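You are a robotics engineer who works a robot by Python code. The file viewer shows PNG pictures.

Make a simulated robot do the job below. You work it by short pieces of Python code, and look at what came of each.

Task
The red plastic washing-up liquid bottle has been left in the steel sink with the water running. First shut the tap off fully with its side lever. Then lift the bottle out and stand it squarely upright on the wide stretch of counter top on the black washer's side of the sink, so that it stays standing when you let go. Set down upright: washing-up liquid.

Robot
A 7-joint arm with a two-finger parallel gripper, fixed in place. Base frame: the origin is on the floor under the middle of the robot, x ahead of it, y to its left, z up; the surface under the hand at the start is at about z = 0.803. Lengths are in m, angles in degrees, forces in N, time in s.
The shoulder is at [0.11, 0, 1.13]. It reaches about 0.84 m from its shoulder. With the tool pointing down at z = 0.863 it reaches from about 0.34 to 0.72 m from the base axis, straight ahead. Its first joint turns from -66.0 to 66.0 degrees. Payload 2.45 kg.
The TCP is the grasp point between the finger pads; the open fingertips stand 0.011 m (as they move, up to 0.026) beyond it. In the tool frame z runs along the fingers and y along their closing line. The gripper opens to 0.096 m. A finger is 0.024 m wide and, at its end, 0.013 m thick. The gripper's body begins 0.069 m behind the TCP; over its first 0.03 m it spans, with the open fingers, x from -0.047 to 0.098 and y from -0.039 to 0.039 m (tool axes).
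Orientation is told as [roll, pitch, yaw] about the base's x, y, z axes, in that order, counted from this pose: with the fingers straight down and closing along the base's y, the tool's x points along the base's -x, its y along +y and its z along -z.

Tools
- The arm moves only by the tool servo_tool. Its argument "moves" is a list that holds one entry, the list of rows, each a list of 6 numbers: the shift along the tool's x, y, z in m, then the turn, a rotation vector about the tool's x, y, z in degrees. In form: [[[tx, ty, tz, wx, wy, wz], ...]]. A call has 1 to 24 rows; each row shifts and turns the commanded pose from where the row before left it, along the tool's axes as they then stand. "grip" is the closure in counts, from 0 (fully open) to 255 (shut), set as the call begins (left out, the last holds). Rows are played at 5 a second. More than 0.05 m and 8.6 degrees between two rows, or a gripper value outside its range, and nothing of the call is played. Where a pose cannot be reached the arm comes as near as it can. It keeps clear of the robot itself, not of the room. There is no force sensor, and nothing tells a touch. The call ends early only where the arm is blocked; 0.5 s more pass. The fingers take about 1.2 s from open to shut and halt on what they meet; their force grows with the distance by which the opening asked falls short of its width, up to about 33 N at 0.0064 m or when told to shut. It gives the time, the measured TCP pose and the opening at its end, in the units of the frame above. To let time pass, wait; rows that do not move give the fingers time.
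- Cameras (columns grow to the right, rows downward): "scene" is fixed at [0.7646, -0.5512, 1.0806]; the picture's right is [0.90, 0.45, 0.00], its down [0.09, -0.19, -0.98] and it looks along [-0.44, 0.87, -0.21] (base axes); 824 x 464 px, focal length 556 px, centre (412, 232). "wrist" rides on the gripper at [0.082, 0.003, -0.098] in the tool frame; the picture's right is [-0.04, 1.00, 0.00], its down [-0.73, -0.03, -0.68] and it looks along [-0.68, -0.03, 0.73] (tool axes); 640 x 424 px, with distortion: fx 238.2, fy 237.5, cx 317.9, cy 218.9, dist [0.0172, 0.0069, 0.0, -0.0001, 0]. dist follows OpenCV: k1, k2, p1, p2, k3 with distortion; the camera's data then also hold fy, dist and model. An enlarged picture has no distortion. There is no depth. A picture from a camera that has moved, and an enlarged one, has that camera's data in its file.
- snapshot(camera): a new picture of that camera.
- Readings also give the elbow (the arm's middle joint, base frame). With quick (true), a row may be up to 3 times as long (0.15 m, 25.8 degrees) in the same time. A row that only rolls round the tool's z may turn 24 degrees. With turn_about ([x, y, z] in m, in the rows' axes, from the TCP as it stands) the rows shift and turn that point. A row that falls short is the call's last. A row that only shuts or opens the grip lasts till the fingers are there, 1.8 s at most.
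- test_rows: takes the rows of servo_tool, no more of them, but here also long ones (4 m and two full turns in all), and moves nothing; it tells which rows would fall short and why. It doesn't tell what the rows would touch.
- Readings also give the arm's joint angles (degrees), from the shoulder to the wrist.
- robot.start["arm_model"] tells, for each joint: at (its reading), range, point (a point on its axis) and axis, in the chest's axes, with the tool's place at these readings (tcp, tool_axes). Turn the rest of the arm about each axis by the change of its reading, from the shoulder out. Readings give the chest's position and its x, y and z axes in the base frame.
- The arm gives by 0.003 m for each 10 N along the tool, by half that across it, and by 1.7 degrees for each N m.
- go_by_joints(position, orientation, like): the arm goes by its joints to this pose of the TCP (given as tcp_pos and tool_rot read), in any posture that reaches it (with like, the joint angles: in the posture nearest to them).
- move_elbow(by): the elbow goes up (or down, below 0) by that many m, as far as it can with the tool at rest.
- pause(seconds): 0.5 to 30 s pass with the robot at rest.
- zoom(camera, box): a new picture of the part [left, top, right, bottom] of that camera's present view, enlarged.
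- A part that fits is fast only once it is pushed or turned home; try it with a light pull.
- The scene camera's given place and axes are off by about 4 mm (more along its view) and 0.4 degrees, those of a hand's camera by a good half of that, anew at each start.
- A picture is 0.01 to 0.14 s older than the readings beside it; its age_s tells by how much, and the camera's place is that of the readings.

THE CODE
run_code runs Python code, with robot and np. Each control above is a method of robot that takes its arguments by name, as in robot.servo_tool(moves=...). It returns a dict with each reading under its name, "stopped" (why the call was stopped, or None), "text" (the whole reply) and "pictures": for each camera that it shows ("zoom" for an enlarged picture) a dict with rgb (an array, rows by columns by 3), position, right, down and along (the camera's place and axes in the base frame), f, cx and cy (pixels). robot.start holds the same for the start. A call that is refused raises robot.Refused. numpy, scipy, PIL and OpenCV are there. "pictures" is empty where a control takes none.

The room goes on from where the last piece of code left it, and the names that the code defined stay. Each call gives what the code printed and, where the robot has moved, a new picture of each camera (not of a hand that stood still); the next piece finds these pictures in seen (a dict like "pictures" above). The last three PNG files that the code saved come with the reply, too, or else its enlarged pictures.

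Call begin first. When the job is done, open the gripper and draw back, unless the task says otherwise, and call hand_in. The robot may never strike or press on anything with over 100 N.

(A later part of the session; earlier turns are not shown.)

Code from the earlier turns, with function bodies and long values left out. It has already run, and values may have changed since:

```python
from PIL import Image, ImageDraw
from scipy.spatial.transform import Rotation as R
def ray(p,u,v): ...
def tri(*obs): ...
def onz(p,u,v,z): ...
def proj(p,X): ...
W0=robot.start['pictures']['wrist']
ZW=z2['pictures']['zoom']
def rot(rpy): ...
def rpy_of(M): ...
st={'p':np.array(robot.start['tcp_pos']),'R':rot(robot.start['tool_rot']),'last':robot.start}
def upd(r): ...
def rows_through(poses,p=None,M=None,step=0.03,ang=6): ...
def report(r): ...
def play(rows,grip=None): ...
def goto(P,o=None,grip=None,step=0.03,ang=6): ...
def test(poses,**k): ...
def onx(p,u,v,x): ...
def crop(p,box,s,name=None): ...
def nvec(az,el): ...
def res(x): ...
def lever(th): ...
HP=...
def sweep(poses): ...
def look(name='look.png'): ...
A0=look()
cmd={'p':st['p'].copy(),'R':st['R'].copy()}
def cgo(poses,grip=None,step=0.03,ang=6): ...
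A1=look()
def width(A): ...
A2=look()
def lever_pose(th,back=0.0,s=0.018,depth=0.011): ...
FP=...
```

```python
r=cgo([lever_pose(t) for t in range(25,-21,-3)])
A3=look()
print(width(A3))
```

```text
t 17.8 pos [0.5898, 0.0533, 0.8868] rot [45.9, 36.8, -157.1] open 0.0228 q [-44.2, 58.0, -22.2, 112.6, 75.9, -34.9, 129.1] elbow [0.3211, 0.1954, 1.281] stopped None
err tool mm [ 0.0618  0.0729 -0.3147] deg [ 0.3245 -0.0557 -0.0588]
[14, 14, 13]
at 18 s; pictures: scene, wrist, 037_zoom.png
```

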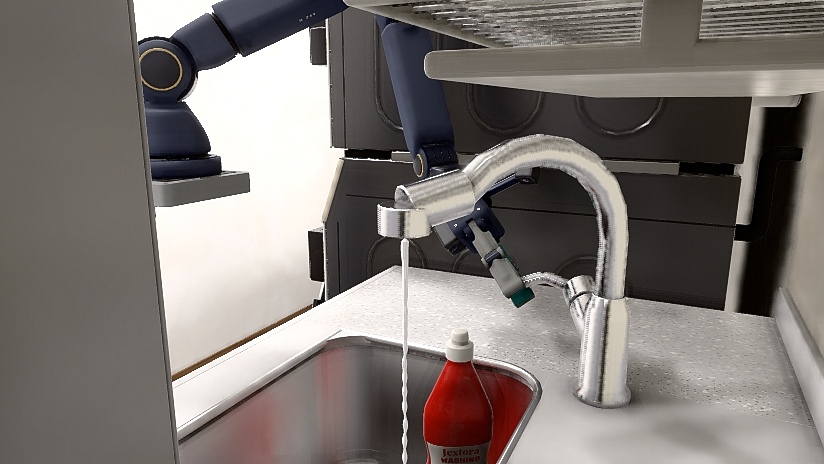

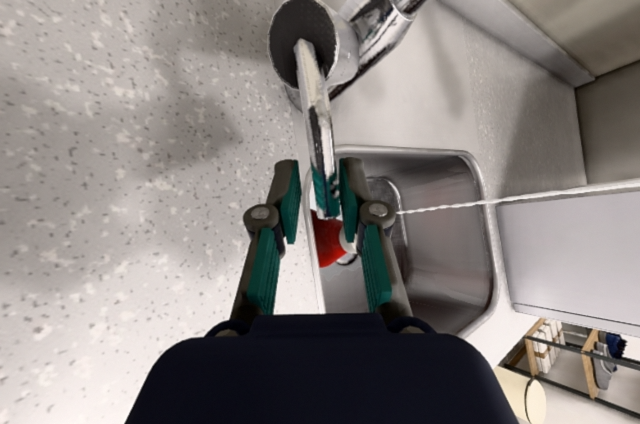

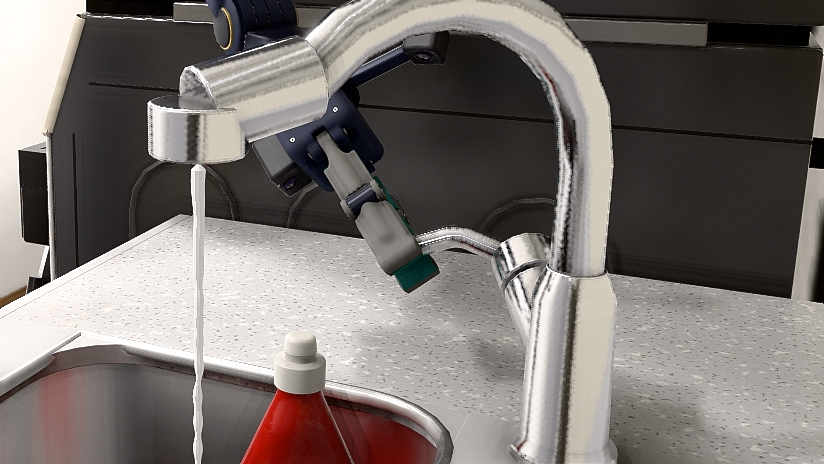

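```python
for ths in ((-23,-26,-28),(-30,-32),(-34,)):
    r=cgo([lever_pose(t) for t in ths])
    A=look();print(ths,width(A))
    e=cmd['R'].T@(st['p']-cmd['p'])
    if e[1]>0.002: break
```

```text
t 20.8 pos [0.5889, 0.0582, 0.8805] rot [39.0, 42.7, -165.0] open 0.0228 q [-42.7, 58.2, -20.2, 112.5, 72.7, -35.4, 139.5] elbow [0.3291, 0.1895, 1.2774] stopped None
err tool mm [-0.51    0.6846 -2.4914] deg [ 0.1961 -0.1924  0.1299]
(-23, -26, -28) [3, 5, 0]
t 21.6 pos [0.5922, 0.0601, 0.8752] rot [35.1, 45.1, -169.4] open 0.0228 q [-41.7, 58.5, -19.2, 112.0, 71.4, -35.6, 144.2] elbow [0.3293, 0.1849, 1.2734] stopped None
err tool mm [-0.176  -0.1817  0.3159] deg [ 0.0494 -0.2432  0.1038]
(-30, -32) [0, 0, 0]
t 22.0 pos [0.591, 0.0613, 0.8743] rot [32.9, 46.1, -171.4] open 0.0228 q [-41.1, 58.4, -18.6, 112.4, 69.5, -35.9, 147.4] elbow [0.3354, 0.1814, 1.2769] stopped None
err tool mm [-0.8203  0.6404 -1.3578] deg [ 0.3251 -0.1968 -0.1422]
(-34,) [0, 0, 0]
at 22 s; pictures: scene, wrist, 040_zoom.png, 042_zoom.png, 044_zoom.png
```

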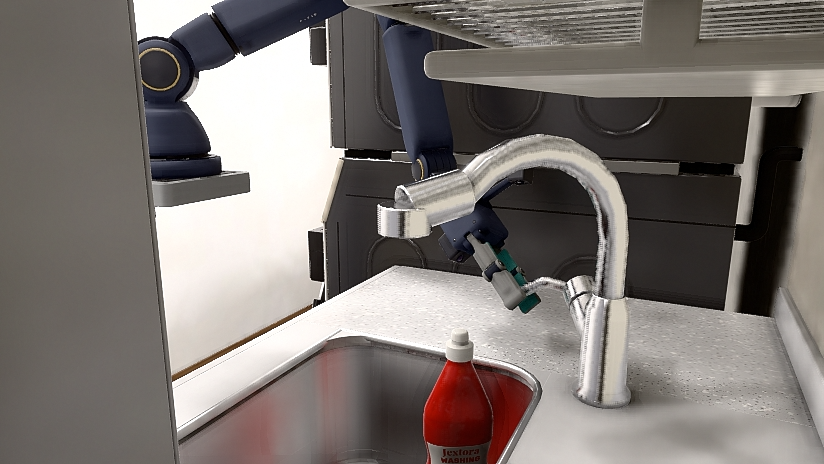

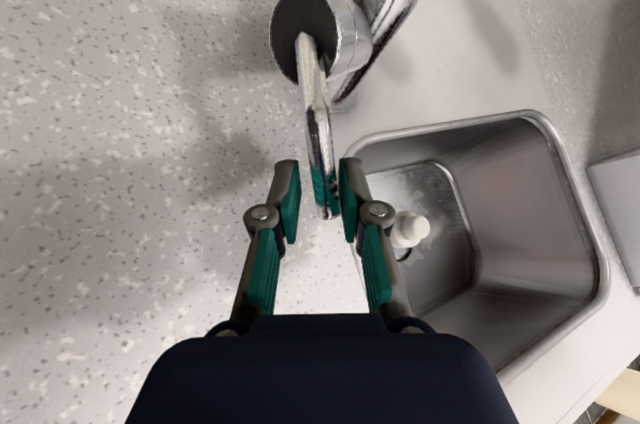

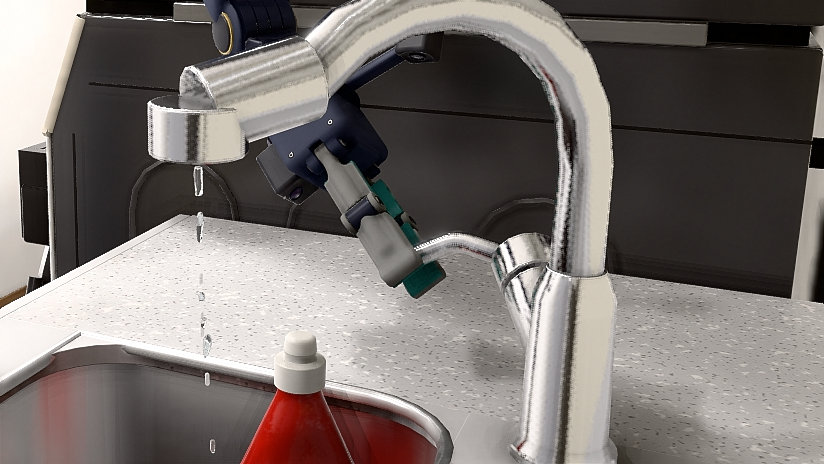

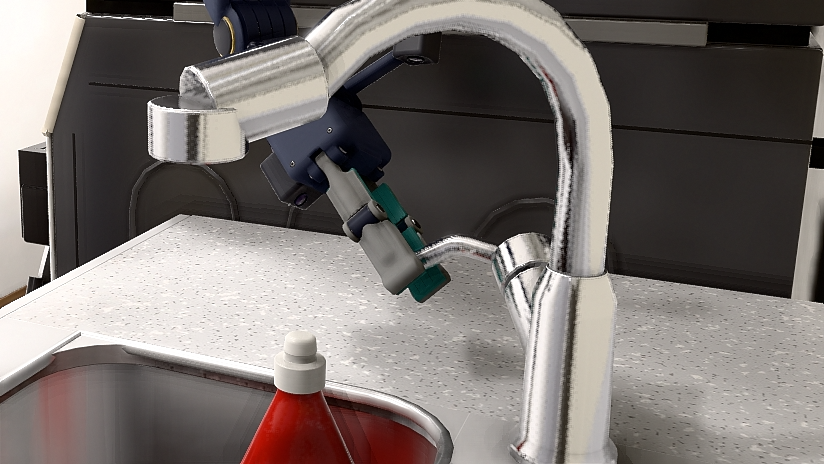

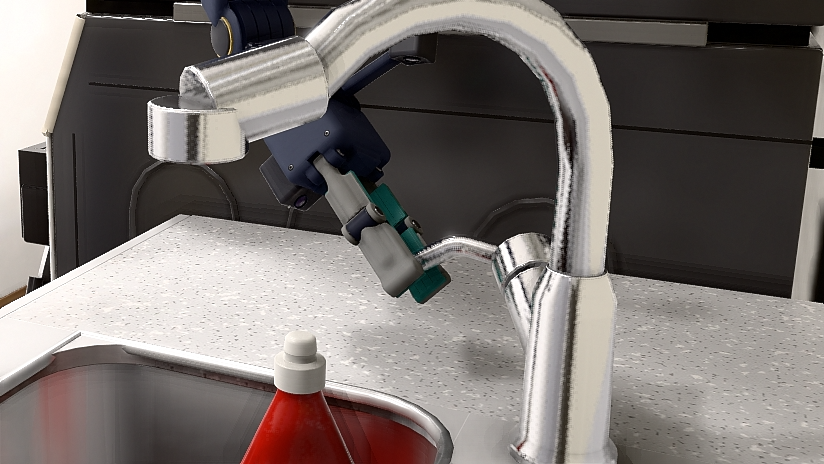

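```python
def lev(): return robot.zoom(camera='scene', box=[490,250,627,327])['pictures']['zoom']
Ls=[lev()]
for ths in ((-36,),(-38,)):
    r=cgo([lever_pose(t) for t in ths])
    Ls.append(lev())
    e=cmd['R'].T@(st['p']-cmd['p'])
    if e[1]>0.0025: break
```

```text
t 22.6 pos [0.5918, 0.0612, 0.873] rot [31.2, 47.3, -174.0] open 0.0231 q [-40.6, 58.5, -18.2, 112.2, 69.3, -36.2, 149.4] elbow [0.3352, 0.1792, 1.2751] stopped None
err tool mm [-0.5272  1.9515 -0.8872] deg [-0.3592 -0.0997  0.0619]
t 23.1 pos [0.5922, 0.0608, 0.8731] rot [28.8, 48.2, -176.3] open 0.0237 q [-39.9, 58.1, -17.7, 112.5, 67.9, -36.3, 151.9] elbow [0.3346, 0.1748, 1.2782] stopped None
err tool mm [ 0.5438  4.1077 -1.415 ] deg [-0.148  -0.0401 -0.0691]
at 23 s; pictures: scene, wrist, 046_zoom.png, 048_zoom.png, 050_zoom.png
```

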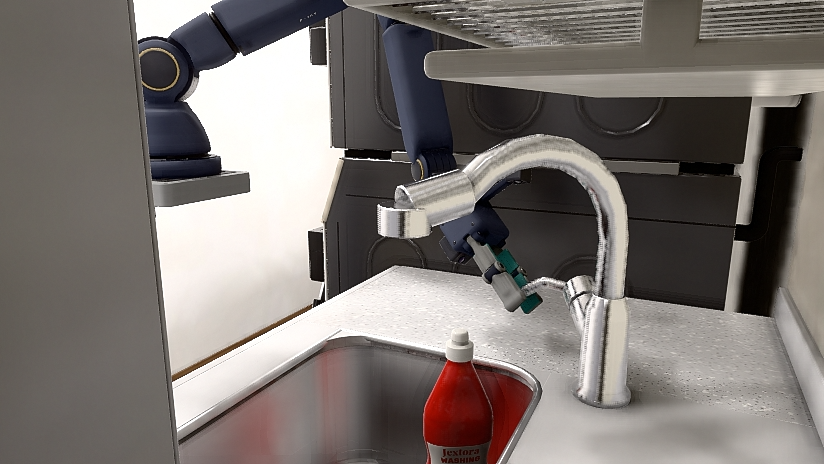

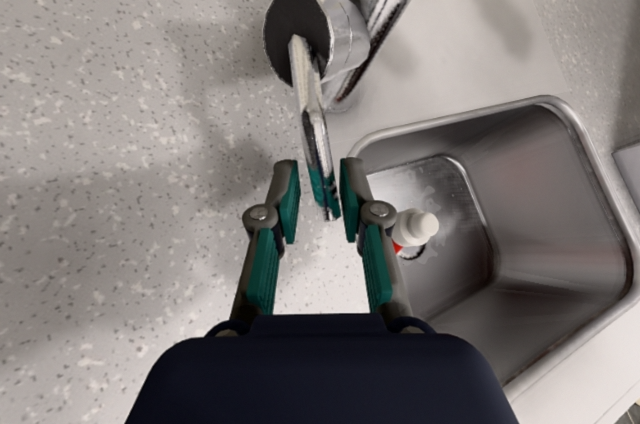

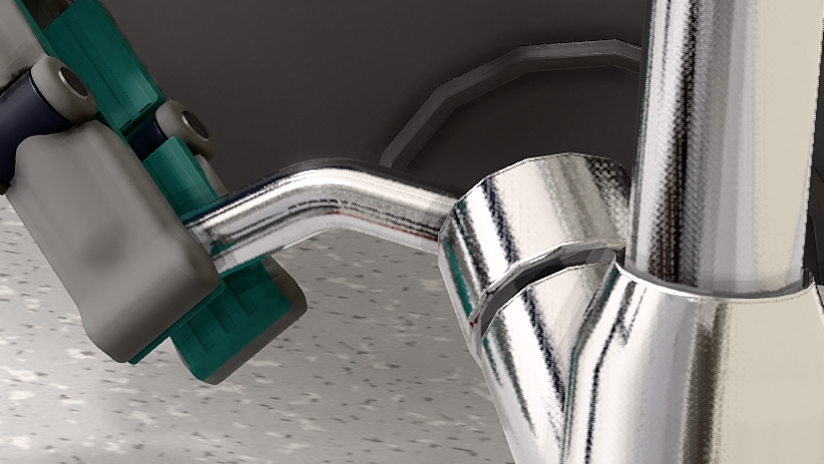

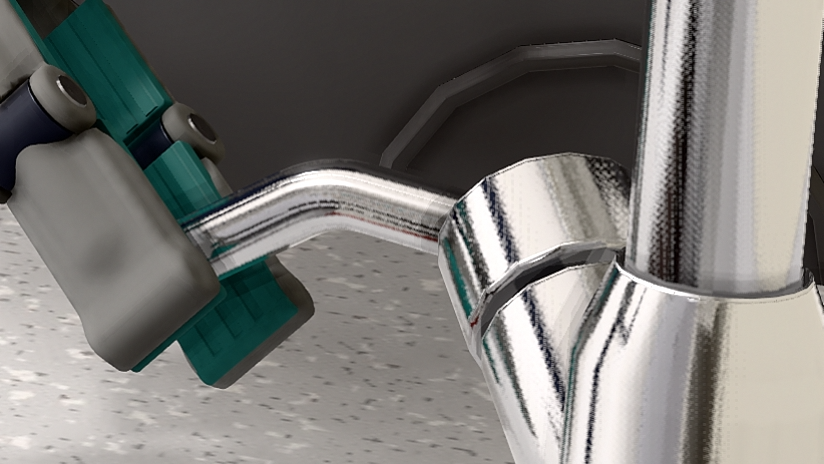

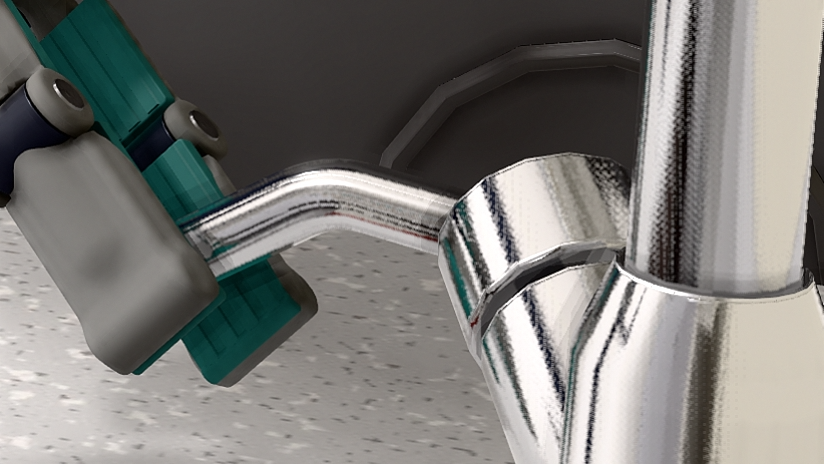

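```python
r=cgo([lever_pose(-34),lever_pose(-32)])
r=play([[0]*6]*2,grip=160)
P,Q=lever_pose(-32,0.05)
r=cgo([(P,Q)],step=0.015)
Ls.append(lev())
r=cgo([(P+np.array([-0.02,0,0.06]),Q)],step=0.02)
Wb=robot.snapshot(camera='wrist')['pictures']['wrist']
```

```text
t 23.7 pos [0.5912, 0.061, 0.8751] rot [35.2, 45.2, -169.2] open 0.0223 q [-42.3, 58.7, -20.0, 112.2, 70.9, -35.2, 145.1] elbow [0.3313, 0.1887, 1.274] stopped None
err tool mm [-0.8183 -0.7639 -0.7177] deg [ 0.0912 -0.0801  0.0462]
t 24.6 pos [0.5913, 0.0608, 0.8752] rot [35.2, 45.2, -169.2] open 0.0357 q [-42.3, 58.7, -20.0, 112.2, 70.9, -35.2, 145.1] elbow [0.3313, 0.1887, 1.274] stopped None
t 25.9 pos [0.5574, 0.0841, 0.9057] rot [35.2, 45.2, -169.1] open 0.0357 q [-47.4, 52.0, -18.9, 118.5, 77.1, -37.5, 141.4] elbow [0.3033, 0.1901, 1.3067] stopped None
err tool mm [ 0.6208 -0.1601 -1.8056] deg [ 0.1622 -0.0394 -0.0113]
t 27.0 pos [0.536, 0.0826, 0.9646] rot [35.2, 45.0, -169.2] open 0.0357 q [-50.0, 39.9, -19.8, 125.1, 82.9, -38.4, 132.2] elbow [0.2656, 0.1644, 1.3614] stopped None
err tool mm [-1.3283  1.058  -1.4353] deg [ 0.0913 -0.2435 -0.0692]
at 27 s; pictures: scene, wrist, 055_zoom.png
```

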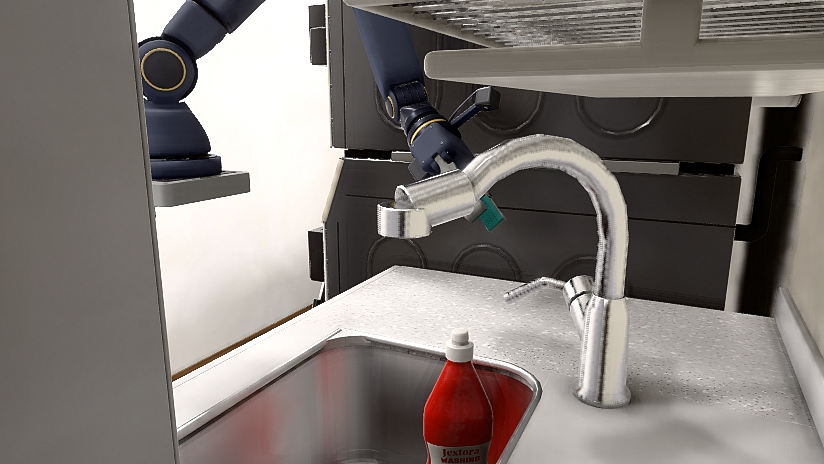

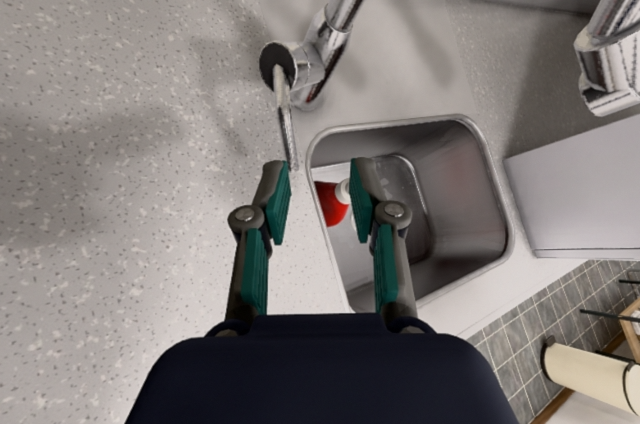

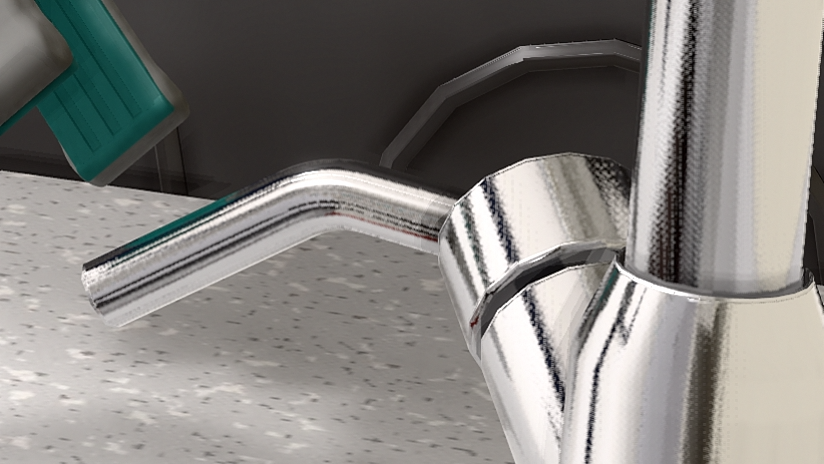

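```python
path=[([0.51,0.04,0.98],rot([30,10,-130])),([0.50,0.02,0.98],rot([10,-10,-65])),([0.50,-0.02,0.97],rot([0,-10,0]))]
sweep(path);test(path)
```

```text
min [ 0.3132 -0.09    0.9108] max [0.581  0.2522 1.2494] max x above 1.08 0.5734991051190519
every row is in reach
at 27 s; pictures: scene, wrist
```

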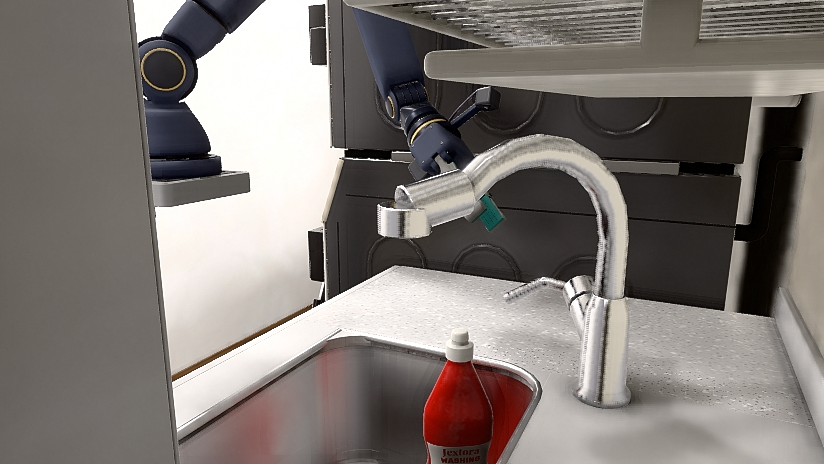

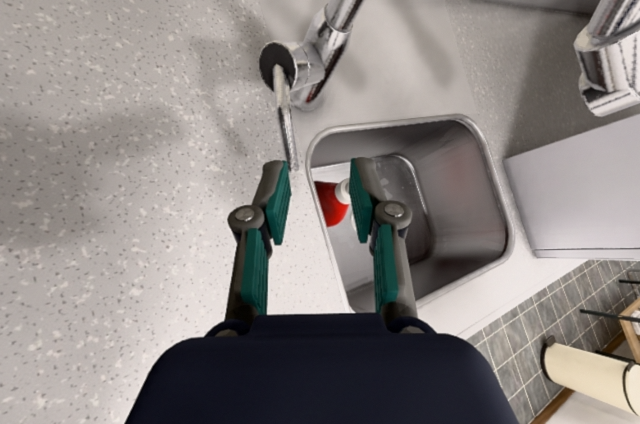

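```python
path[-1]=([0.49,-0.03,0.96],rot([0,-5,0]))
r=cgo(path,ang=7)
r=play([[0]*6],grip=0)
W4=robot.snapshot(camera='wrist')['pictures']['wrist']
B1=robot.zoom(camera='wrist', box=[185,10,455,190])['pictures']['zoom']
BS=robot.zoom(camera='scene', box=[340,314,606,464])['pictures']['zoom']
```

```text
t 33.7 pos [0.4883, -0.0307, 0.9588] rot [0.4, -5.1, 0.1] open 0.0357 q [-12.4, 28.2, -21.0, 118.9, 21.0, 31.2, -23.7] elbow [0.2812, 0.0274, 1.4018] stopped None
err tool mm [ 1.7981 -0.7     1.0473] deg [-0.4088 -0.0997 -0.1   ]
t 35.1 pos [0.4883, -0.0306, 0.9589] rot [0.4, -5.1, 0.1] open 0.0961 q [-12.5, 28.2, -21.0, 118.9, 21.0, 31.1, -23.7] elbow [0.2812, 0.0274, 1.4018] stopped None
at 35 s; pictures: scene, wrist, 065_zoom.png, 066_zoom.png
```

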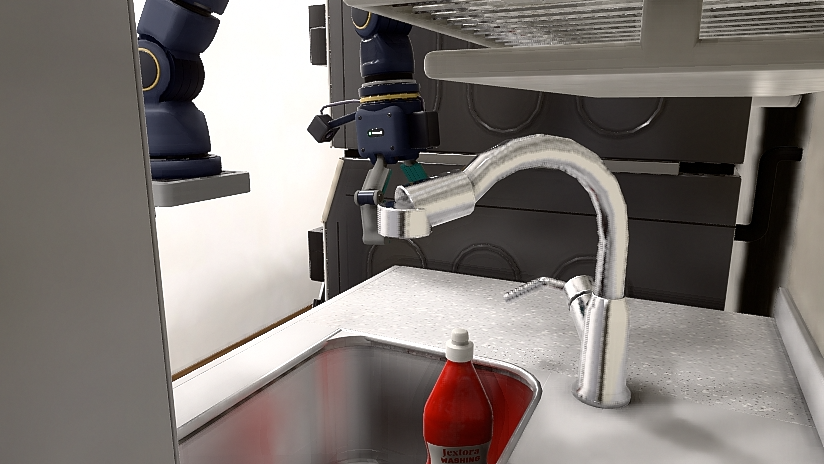

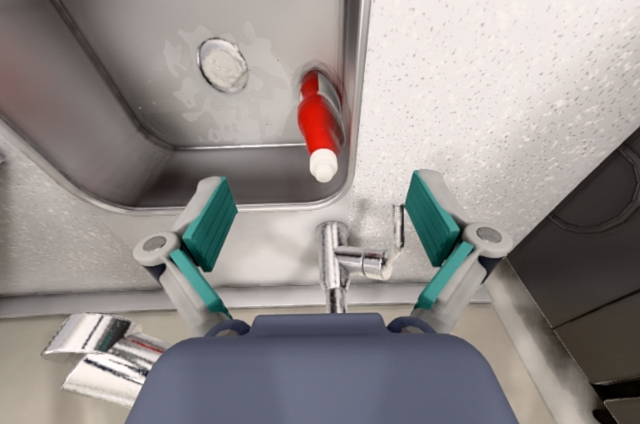

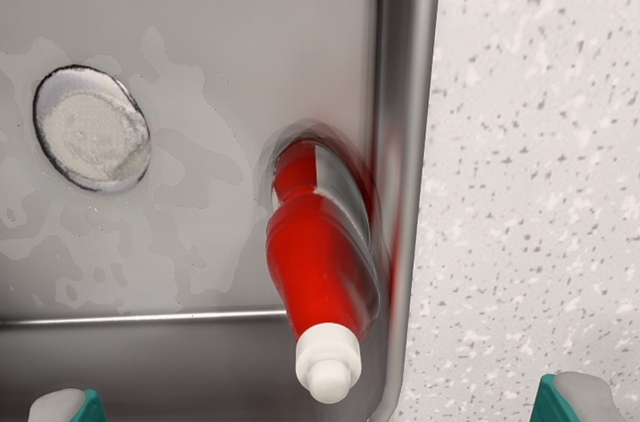

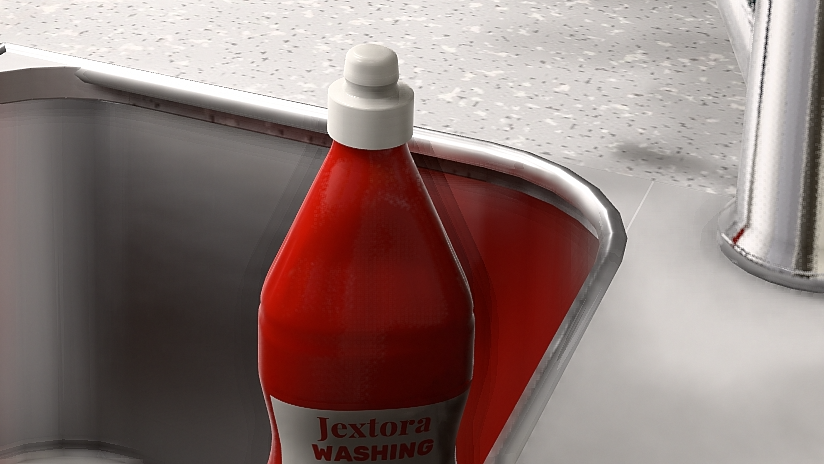

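```python
path=[([0.50,-0.07,0.90],rot([0,-8,20]))]
sweep(path)
r=cgo(path)
W5=robot.snapshot(camera='wrist')['pictures']['wrist']
c=proj(W5,[0.555,-0.022,0.77]);print(c)
B2=robot.zoom(camera='wrist', box=[int(c[0]-165),max(0,int(c[1]-110)),int(c[0]+165),max(0,int(c[1]-110))+220])['pictures']['zoom']
```

```text
min [ 0.3639 -0.1515  0.8726] max [0.5484 0.0396 1.2227] max x above 1.08 0.5400879985289699
t 36.4 pos [0.4995, -0.0706, 0.9] rot [0.0, -8.0, 20.3] open 0.0961 q [8.1, 37.1, -5.5, 117.4, 22.6, 20.4, -53.4] elbow [0.3269, -0.033, 1.3705] stopped None
err tool mm [ 0.6685 -0.3928 -0.0939] deg [-0.0418 -0.     -0.2971]
[343.4217 161.0782]
at 36 s; pictures: scene, wrist, 070_zoom.png
```

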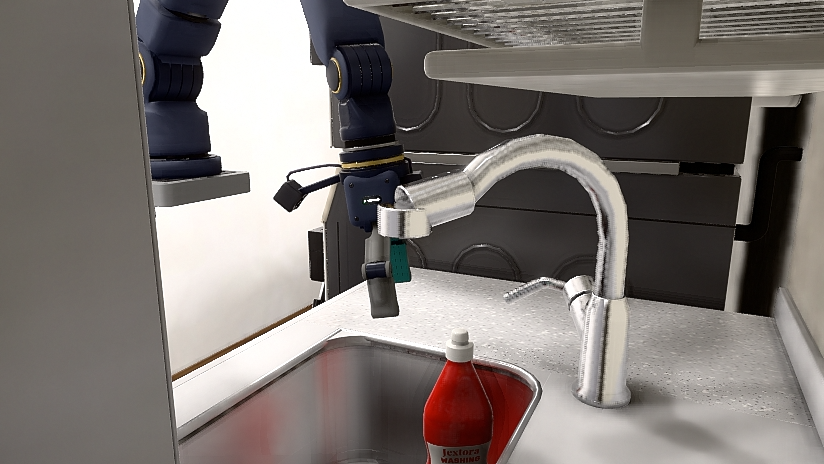

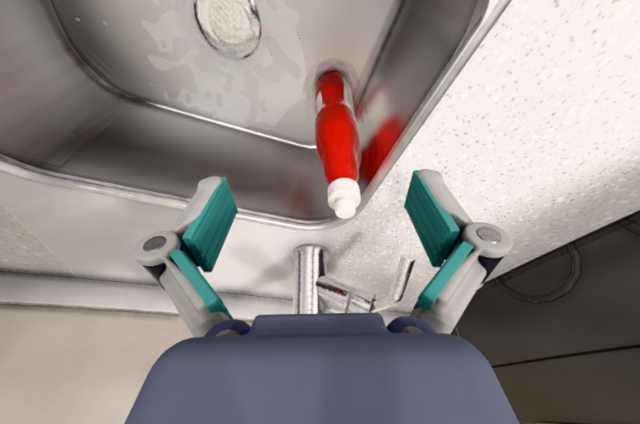

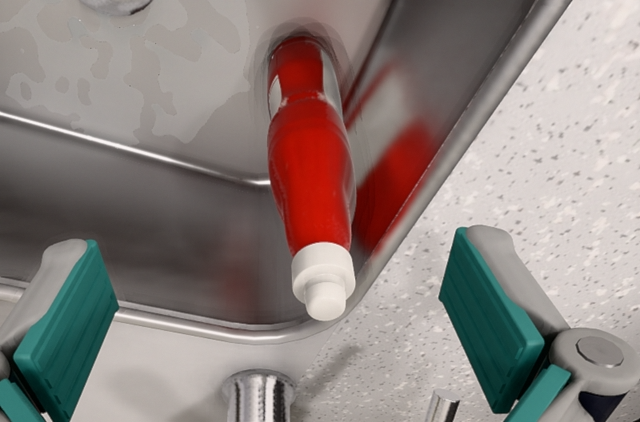

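```python
print('nozzle top',tri((B1,329,387),(B2,326,306)), tri((B1,329,387),(B2,326,306),(ZW,213,90)),tri((B1,329,387),(B2,326,306),(BS,371,52)))
print('cap top',tri((B1,328,368),(B2,324,286)),tri((B1,328,368),(B2,324,286),(BS,371,90)))
print('drain',tri((W4,223,65),(W5,227,22),(W0,184,87)))
print('base front',tri((B1,301,141),(B2,297,39)))
def overlay(p,circles,name=None):
    im=Image.fromarray(p['rgb']).convert('RGB');d=ImageDraw.Draw(im)
    for c,a,b,az in circles:
        t=np.linspace(0,2*np.pi,60);u=np.array([np.cos(np.radians(az)),np.sin(np.radians(az)),0]);v=np.cross([0,0,1],u)
        pts=[tuple(proj(p,np.array(c)+a*np.cos(k)*u+b*np.sin(k)*v)) for k in t]
        d.line(pts,fill=(0,255,0),width=1)
    if name: im.save(name)
    return im
bx,by=0.555,-0.024
circ=[([bx,by,0.847],0.007,0.007,0),([bx,by,0.833],0.0148,0.0148,0),([bx,by,0.816],0.0148,0.0148,0),([bx,by,0.755],0.038,0.023,30),([bx,by,0.635],0.036,0.021,30)]
overlay(B1,circ,'o1.png');overlay(B2,circ,'o2.png');overlay(BS,circ,'o3.png')
```

```text
nozzle top (array([ 0.5582, -0.0249,  0.8413]), [0.0008, 0.0008]) (array([ 0.5551, -0.0257,  0.8442]), [0.0015, 0.0007, 0.0009]) (array([ 0.5568, -0.0245,  0.8457]), [0.0011, 0.0032, 0.0042])
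cap top (array([ 0.557 , -0.0252,  0.8291]), [0.0004, 0.0004]) (array([ 0.5569, -0.0244,  0.8319]), [0.0015, 0.0026, 0.004])
drain (array([ 0.5102, -0.1749,  0.6239]), [0.002, 0.0026, 0.0008])
base front (array([ 0.5316, -0.0379,  0.5944]), [0.0011, 0.0011])
at 36 s; pictures: o1.png, o2.png, o3.png
```

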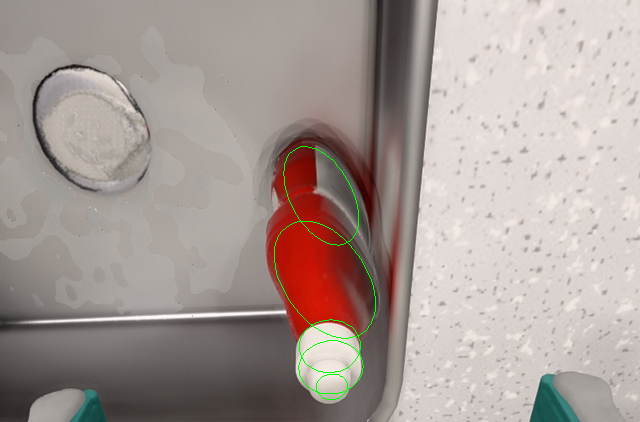

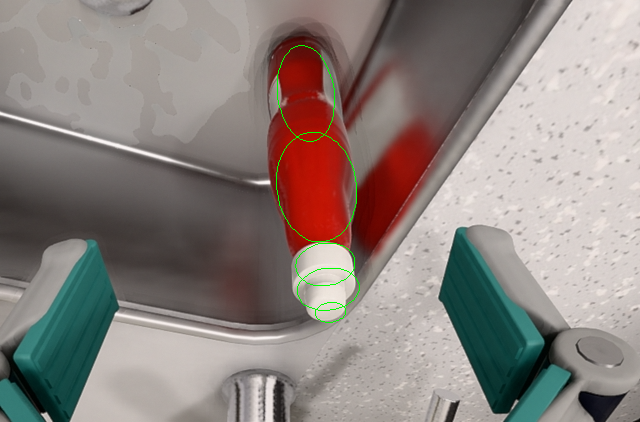

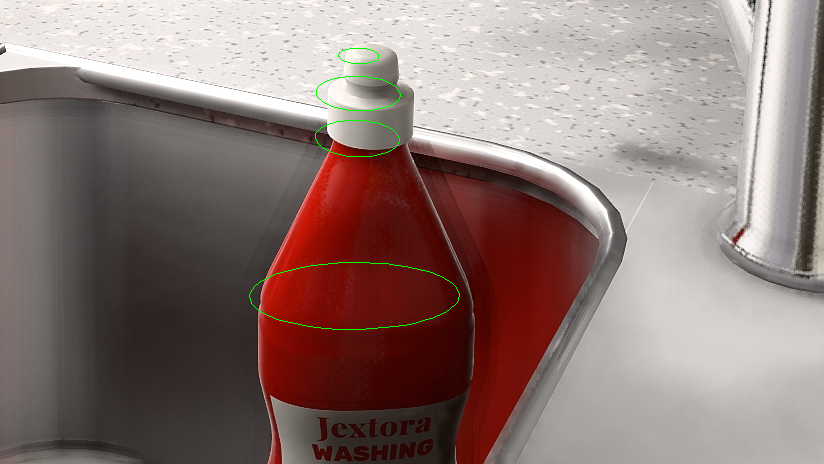

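```python
Qg=rot([0,-8,20]);ax=Qg[:,2]
capc=np.array([0.556,-0.0255,0.822])
Pg=capc-ax*0.015
print(Pg)
path=[(Pg-ax*0.055,Qg)]
sweep(path)
r=cgo(path,grip=130,step=0.02)
r=play([[0]*6]*2)
W6=robot.snapshot(camera='wrist')['pictures']['wrist']
B3=robot.zoom(camera='wrist', box=[200,80,440,240])['pictures']['zoom']
print('nozzle top in tool',st['R'].T@(np.array([0.556,-0.0255,0.845])-st['p']), proj(B3,[0.556,-0.0255,0.845]))
```

```text
[ 0.554  -0.0262  0.8369]
min [ 0.3652 -0.1527  0.8639] max [0.5952 0.0422 1.1644] max x above 1.08 0.5764710081313602
t 37.6 pos [0.5472, -0.0283, 0.8911] rot [0.0, -7.7, 20.3] open 0.0467 q [-1.2, 42.6, -8.4, 107.6, 22.0, 24.6, -44.5] elbow [0.3481, -0.0017, 1.3495] stopped None
err tool mm [-0.4797  0.3786  0.2883] deg [-0.041   0.3    -0.2972]
t 38.1 pos [0.5471, -0.0282, 0.8913] rot [0.1, -7.9, 20.2] open 0.0467 q [-1.1, 42.5, -8.3, 107.7, 22.1, 24.5, -44.7] elbow [0.3469, -0.0018, 1.3494] stopped None
nozzle top in tool [-0.0028 -0.0006  0.0471] [313.2112 224.0464]
at 38 s; pictures: scene, wrist, 075_zoom.png
```

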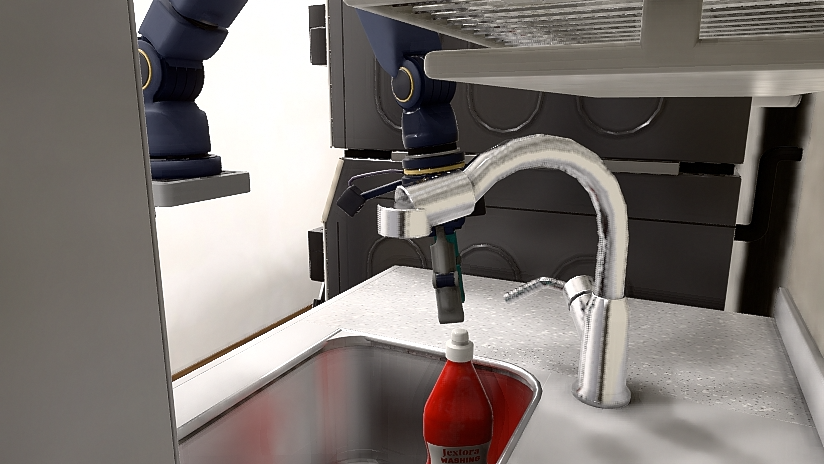

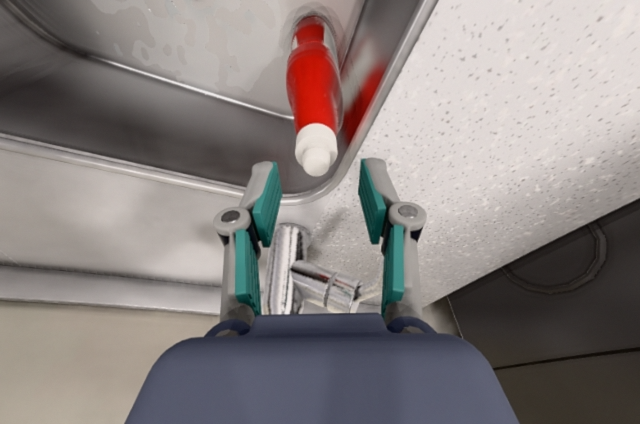

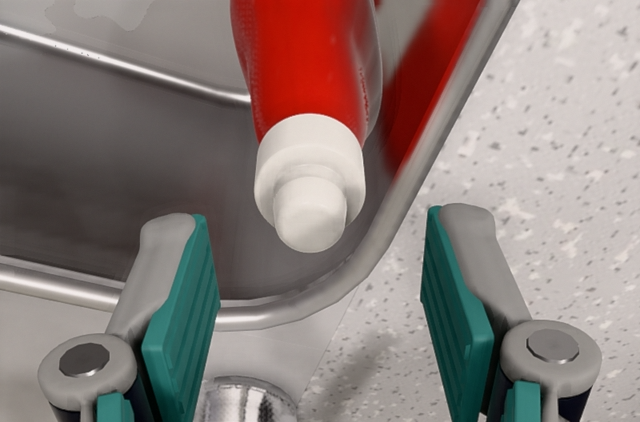

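```python
print(tri((B1,329,387),(B2,326,306),(B3,311,224),(ZW,213,90)))
Pg=Pg+np.array([0.0005,-0.0008,0])
r=cgo([(Pg,Qg)],step=0.012)
B4=robot.zoom(camera='wrist', box=[200,100,440,260])['pictures']['zoom']
BS2=robot.zoom(camera='scene', box=[380,290,557,390])['pictures']['zoom']
```

```text
(array([ 0.5555, -0.0258,  0.8443]), [0.0013, 0.001, 0.001, 0.0013])
t 39.4 pos [0.5534, -0.025, 0.8381] rot [0.1, -7.8, 20.2] open 0.0467 q [1.0, 51.2, -5.1, 104.4, 23.1, 18.8, -45.9] elbow [0.3768, -0.0055, 1.309] stopped None
err tool mm [ 0.2037  2.2819 -1.2869] deg [-0.1275  0.2002 -0.1979]
at 39 s; pictures: scene, wrist, 078_zoom.png, 079_zoom.png
```

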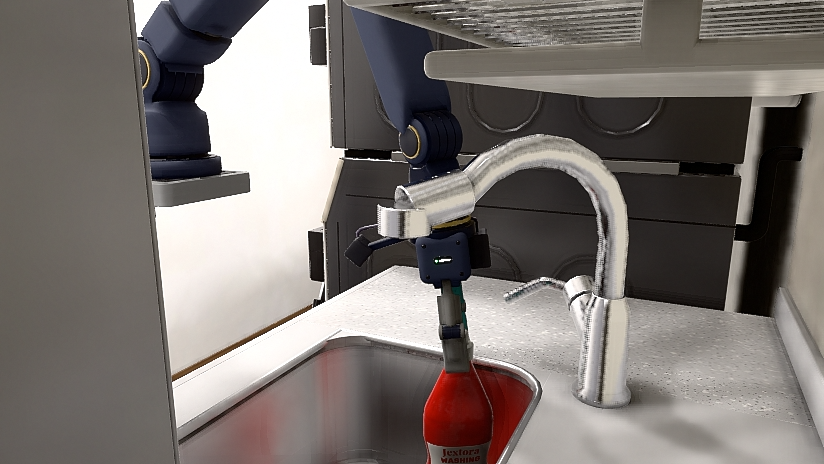

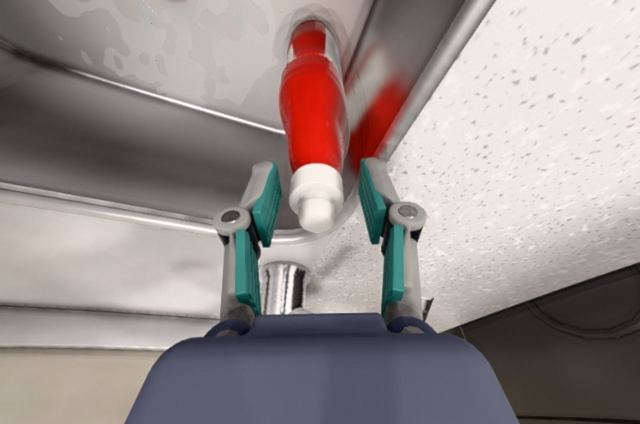

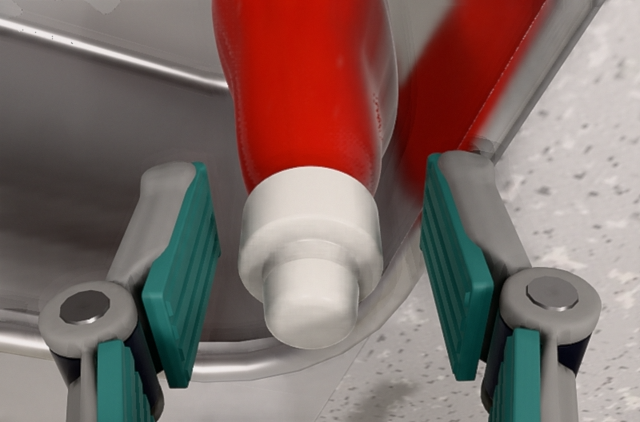

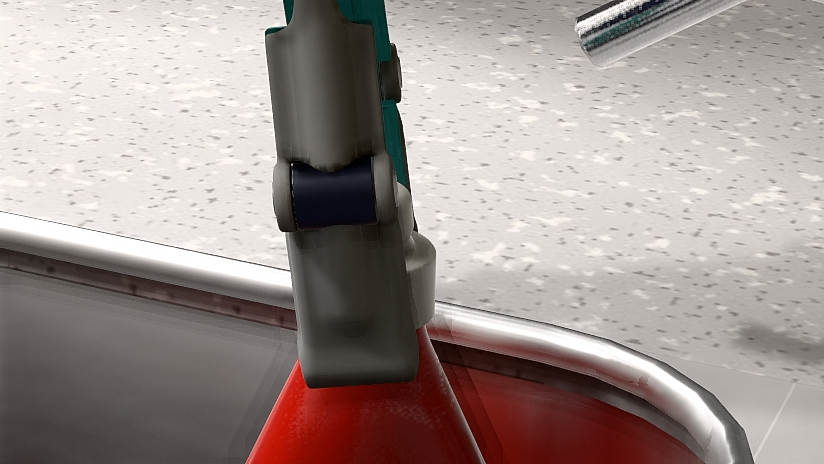

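```python
u20=np.array([np.cos(np.radians(20)),np.sin(np.radians(20)),0]);v20=np.cross([0,0,1],u20)
Pg2=Pg+0.0035*u20-0.0012*v20
r=cgo([(Pg2,Qg)])
r=play([[0]*6]*2,grip=165)
BS2=robot.zoom(camera='scene', box=[380,290,557,390])['pictures']['zoom']
r=play([[0]*6]*4,grip=255)
Pgrasp=st['p'].copy();Rgrasp=st['R'].copy()
B5=robot.zoom(camera='wrist', box=[170,0,530,240])['pictures']['zoom']
BS3=robot.zoom(camera='scene', box=[340,314,606,464])['pictures']['zoom']
```

```text
t 40.1 pos [0.5572, -0.0263, 0.8367] rot [0.0, -7.9, 20.3] open 0.0467 q [0.8, 51.5, -5.3, 103.6, 23.1, 19.3, -45.6] elbow [0.3767, -0.0071, 1.3074] stopped None
err tool mm [0.7687 0.9606 0.0475] deg [-0.0415  0.1    -0.2971]
t 41.2 pos [0.5573, -0.0263, 0.8367] rot [0.0, -7.9, 20.3] open 0.0334 q [0.8, 51.5, -5.4, 103.6, 23.1, 19.3, -45.6] elbow [0.3767, -0.0071, 1.3074] stopped None
t 43.0 pos [0.5573, -0.0264, 0.8367] rot [0.0, -7.9, 20.3] open 0.0301 q [0.8, 51.5, -5.4, 103.6, 23.0, 19.3, -45.5] elbow [0.3767, -0.0071, 1.3074] stopped None
at 43 s; pictures: scene, wrist, 083_zoom.png, 085_zoom.png, 086_zoom.png
```

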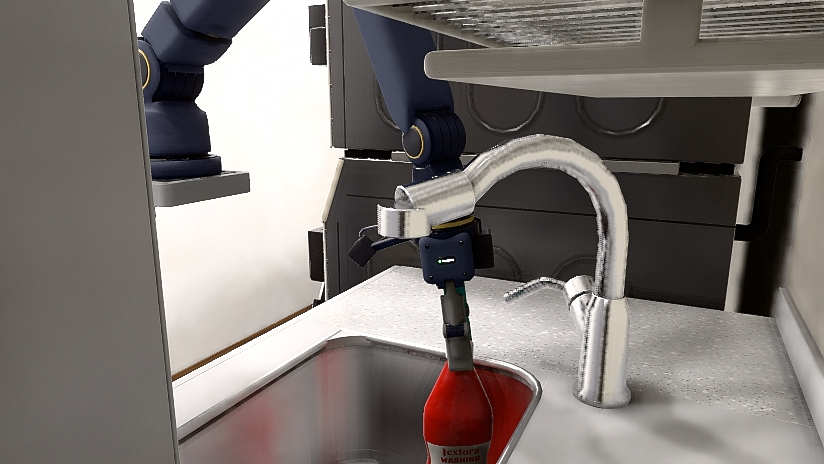

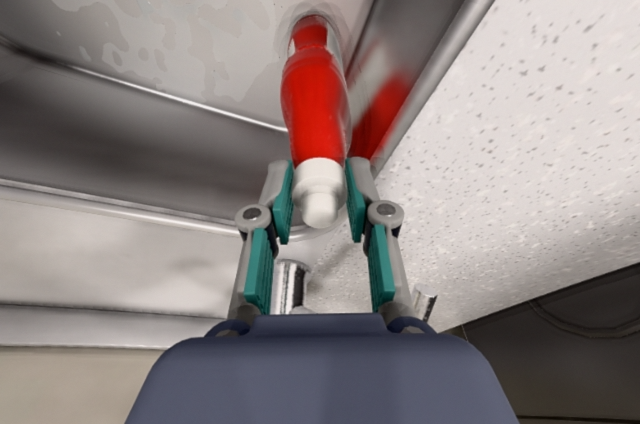

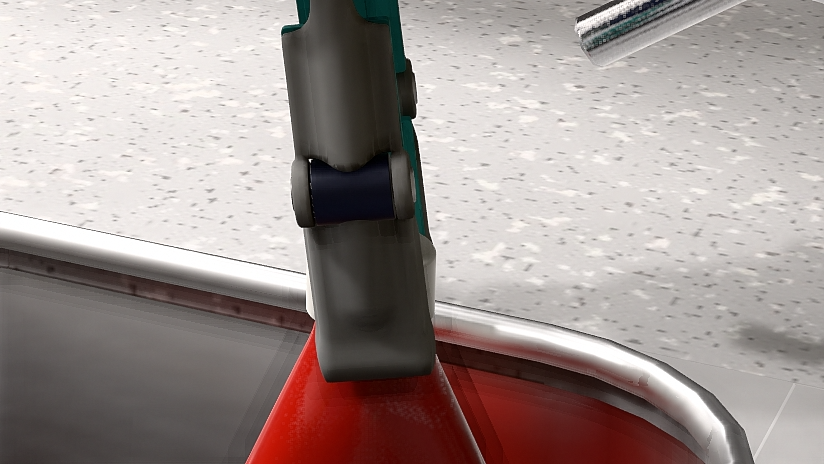

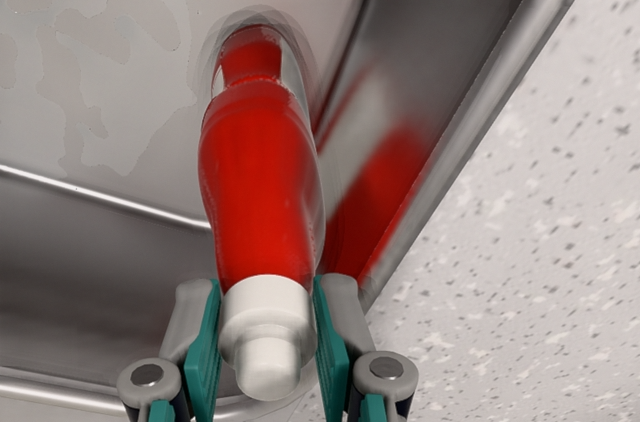

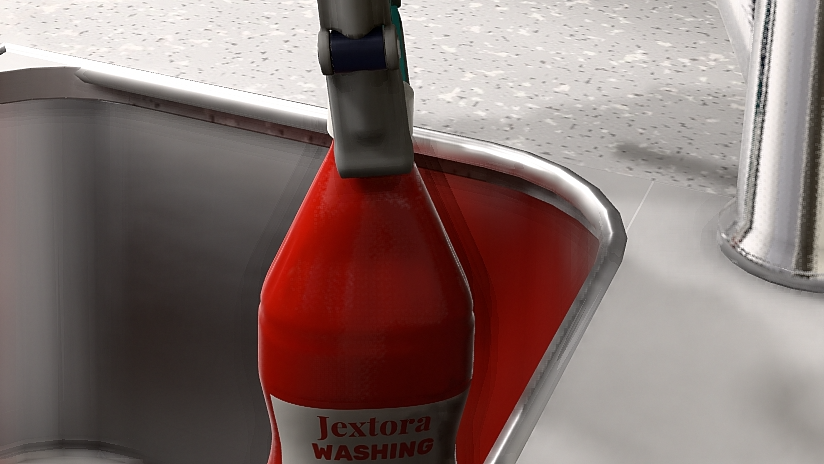

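```python
r=cgo([(Pg2+[0,-0.001,0.008],Qg),(Pg2+[-0.01,-0.018,0.03],Qg)],step=0.008)
B6=robot.zoom(camera='wrist', box=[170,0,530,240])['pictures']['zoom']
BS4=robot.zoom(camera='scene', box=[340,314,606,464])['pictures']['zoom']
```

```text
t 45.0 pos [0.5469, -0.0449, 0.8659] rot [0.1, -7.9, 20.3] open 0.0301 q [3.2, 46.4, -5.8, 106.5, 21.7, 21.6, -47.1] elbow [0.3613, -0.0169, 1.3351] stopped None
err tool mm [1.3624 0.4994 0.7719] deg [-0.1415  0.1003 -0.297 ]
at 45 s; pictures: scene, wrist, 089_zoom.png, 090_zoom.png
```

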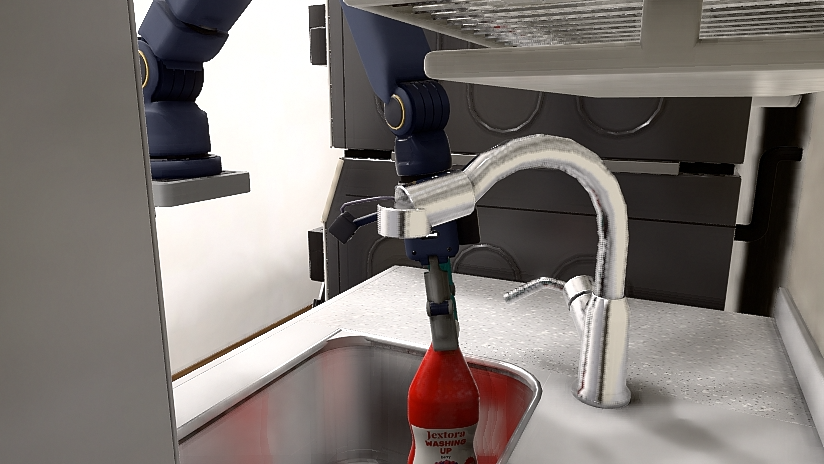

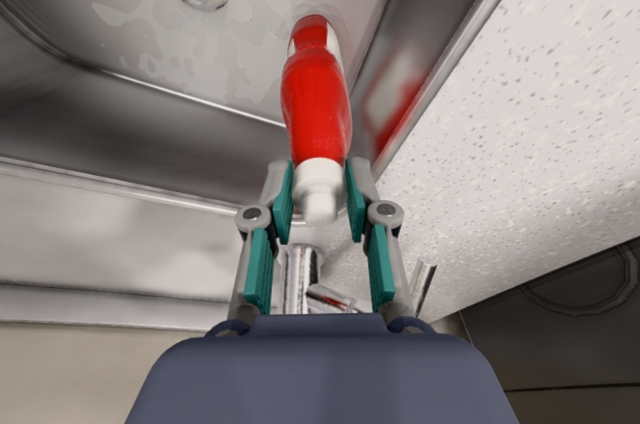

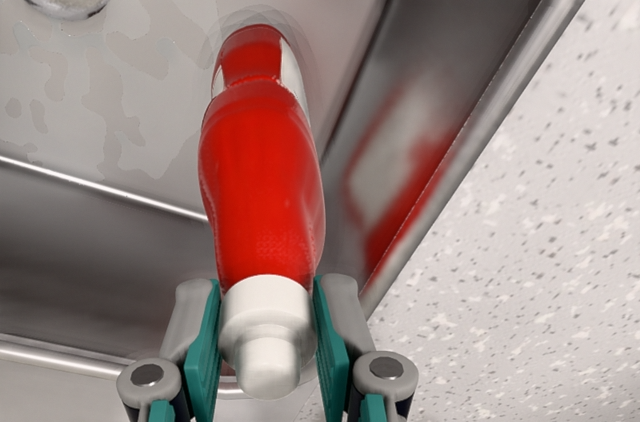

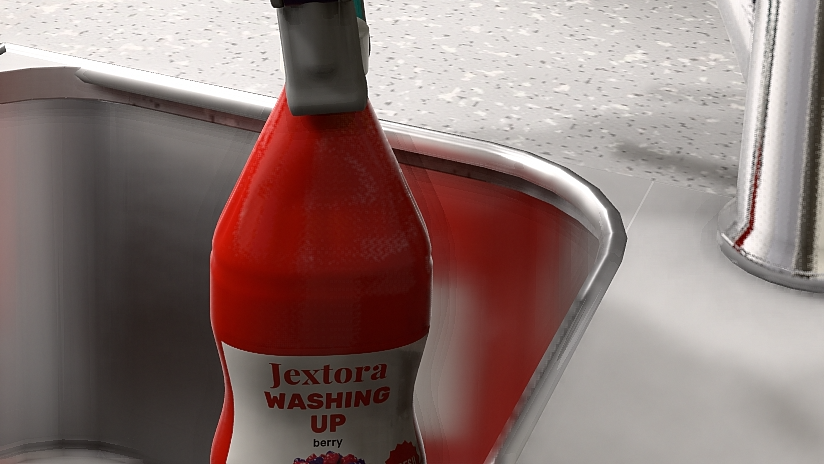

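```python
path=[([0.485,-0.05,0.92],Qg),([0.475,-0.05,1.07],Qg)]
sweep(path);test(path+[([0.47,0.16,1.07],Qg),([0.47,0.16,1.0],Qg)])
r=cgo(path,step=0.015)
B7=robot.zoom(camera='wrist', box=[170,0,530,240])['pictures']['zoom']
BS5=robot.zoom(camera='scene', box=[200,150,600,375])['pictures']['zoom']
```

```text
min [ 0.3406 -0.1315  0.8384] max [0.5956 0.0262 1.3344] max x above 1.08 0.5773488772042248
every row is in reach
t 48.8 pos [0.473, -0.0506, 1.0708] rot [0.1, -7.9, 20.3] open 0.0301 q [-3.1, 11.0, -14.8, 116.4, 9.6, 46.7, -37.8] elbow [0.197, -0.0025, 1.4419] stopped None
err tool mm [ 1.953   0.1202 -1.0823] deg [-0.1415  0.1003 -0.297 ]
at 49 s; pictures: scene, wrist, 094_zoom.png, 095_zoom.png
```

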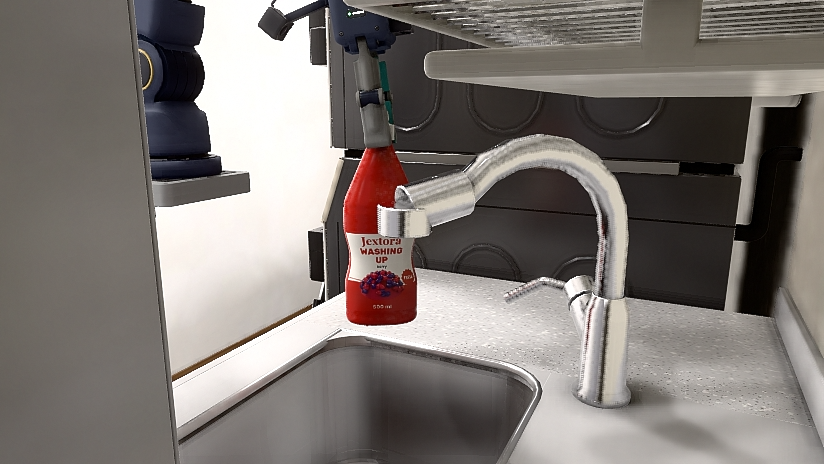

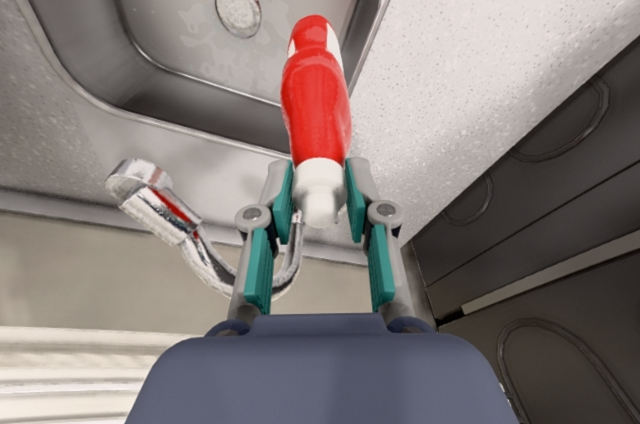

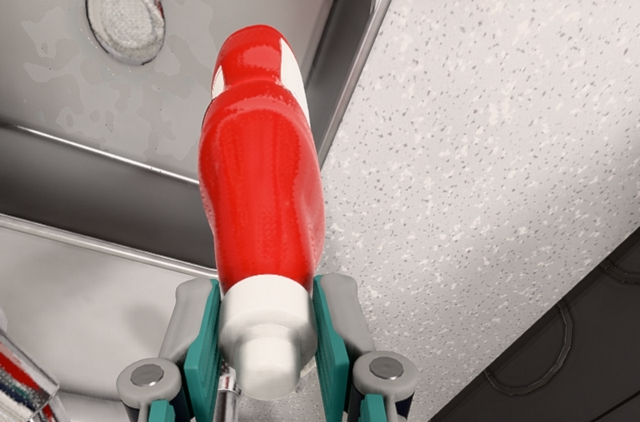

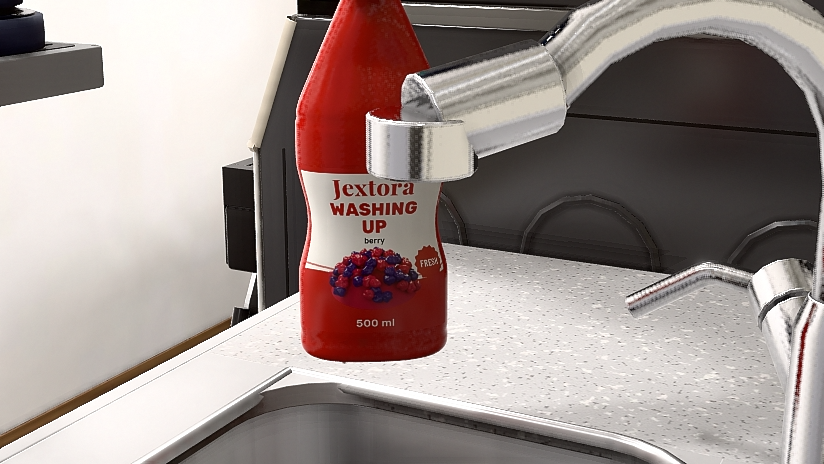

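```python
def at_range(p,u,v,X,off=0.0):
    o,d=ray(p,u,v);h=np.linalg.norm((np.array(X)-o)[:2])+off
    return o+d*h/np.linalg.norm(d[:2])
cb=st['p']+np.array([0.001,0,0])
bb=at_range(BS5,375,361,cb,-0.019);print('base',bb,'TCP above base',st['p'][2]-bb[2])
print('scene bias: nozzle top',at_range(BS,371,50,[0.5555,-0.0258,0]))
path=[([0.47,0.16,1.06],Qg)]
sweep(path)
r=cgo(path,step=0.015)
BS6=robot.zoom(camera='scene', box=[330,170,600,322])['pictures']['zoom']
```

```text
base [ 0.4868 -0.0652  0.8576] TCP above base 0.2131744231289684
scene bias: nozzle top [ 0.5596 -0.0242  0.8501]
min [ 0.3356 -0.1328  1.0326] max [0.5217 0.2311 1.3353] max x above 1.08 0.5216959956370315
t 52.3 pos [0.4684, 0.1601, 1.0592] rot [0.1, -7.9, 20.3] open 0.0301 q [-27.9, 15.0, -4.0, 112.7, 0.8, 44.5, 3.3] elbow [0.2103, 0.0503, 1.4359] stopped None
err tool mm [1.5663 0.6412 0.5877] deg [-0.1415  0.1003 -0.297 ]
at 52 s; pictures: scene, wrist, 098_zoom.png
```

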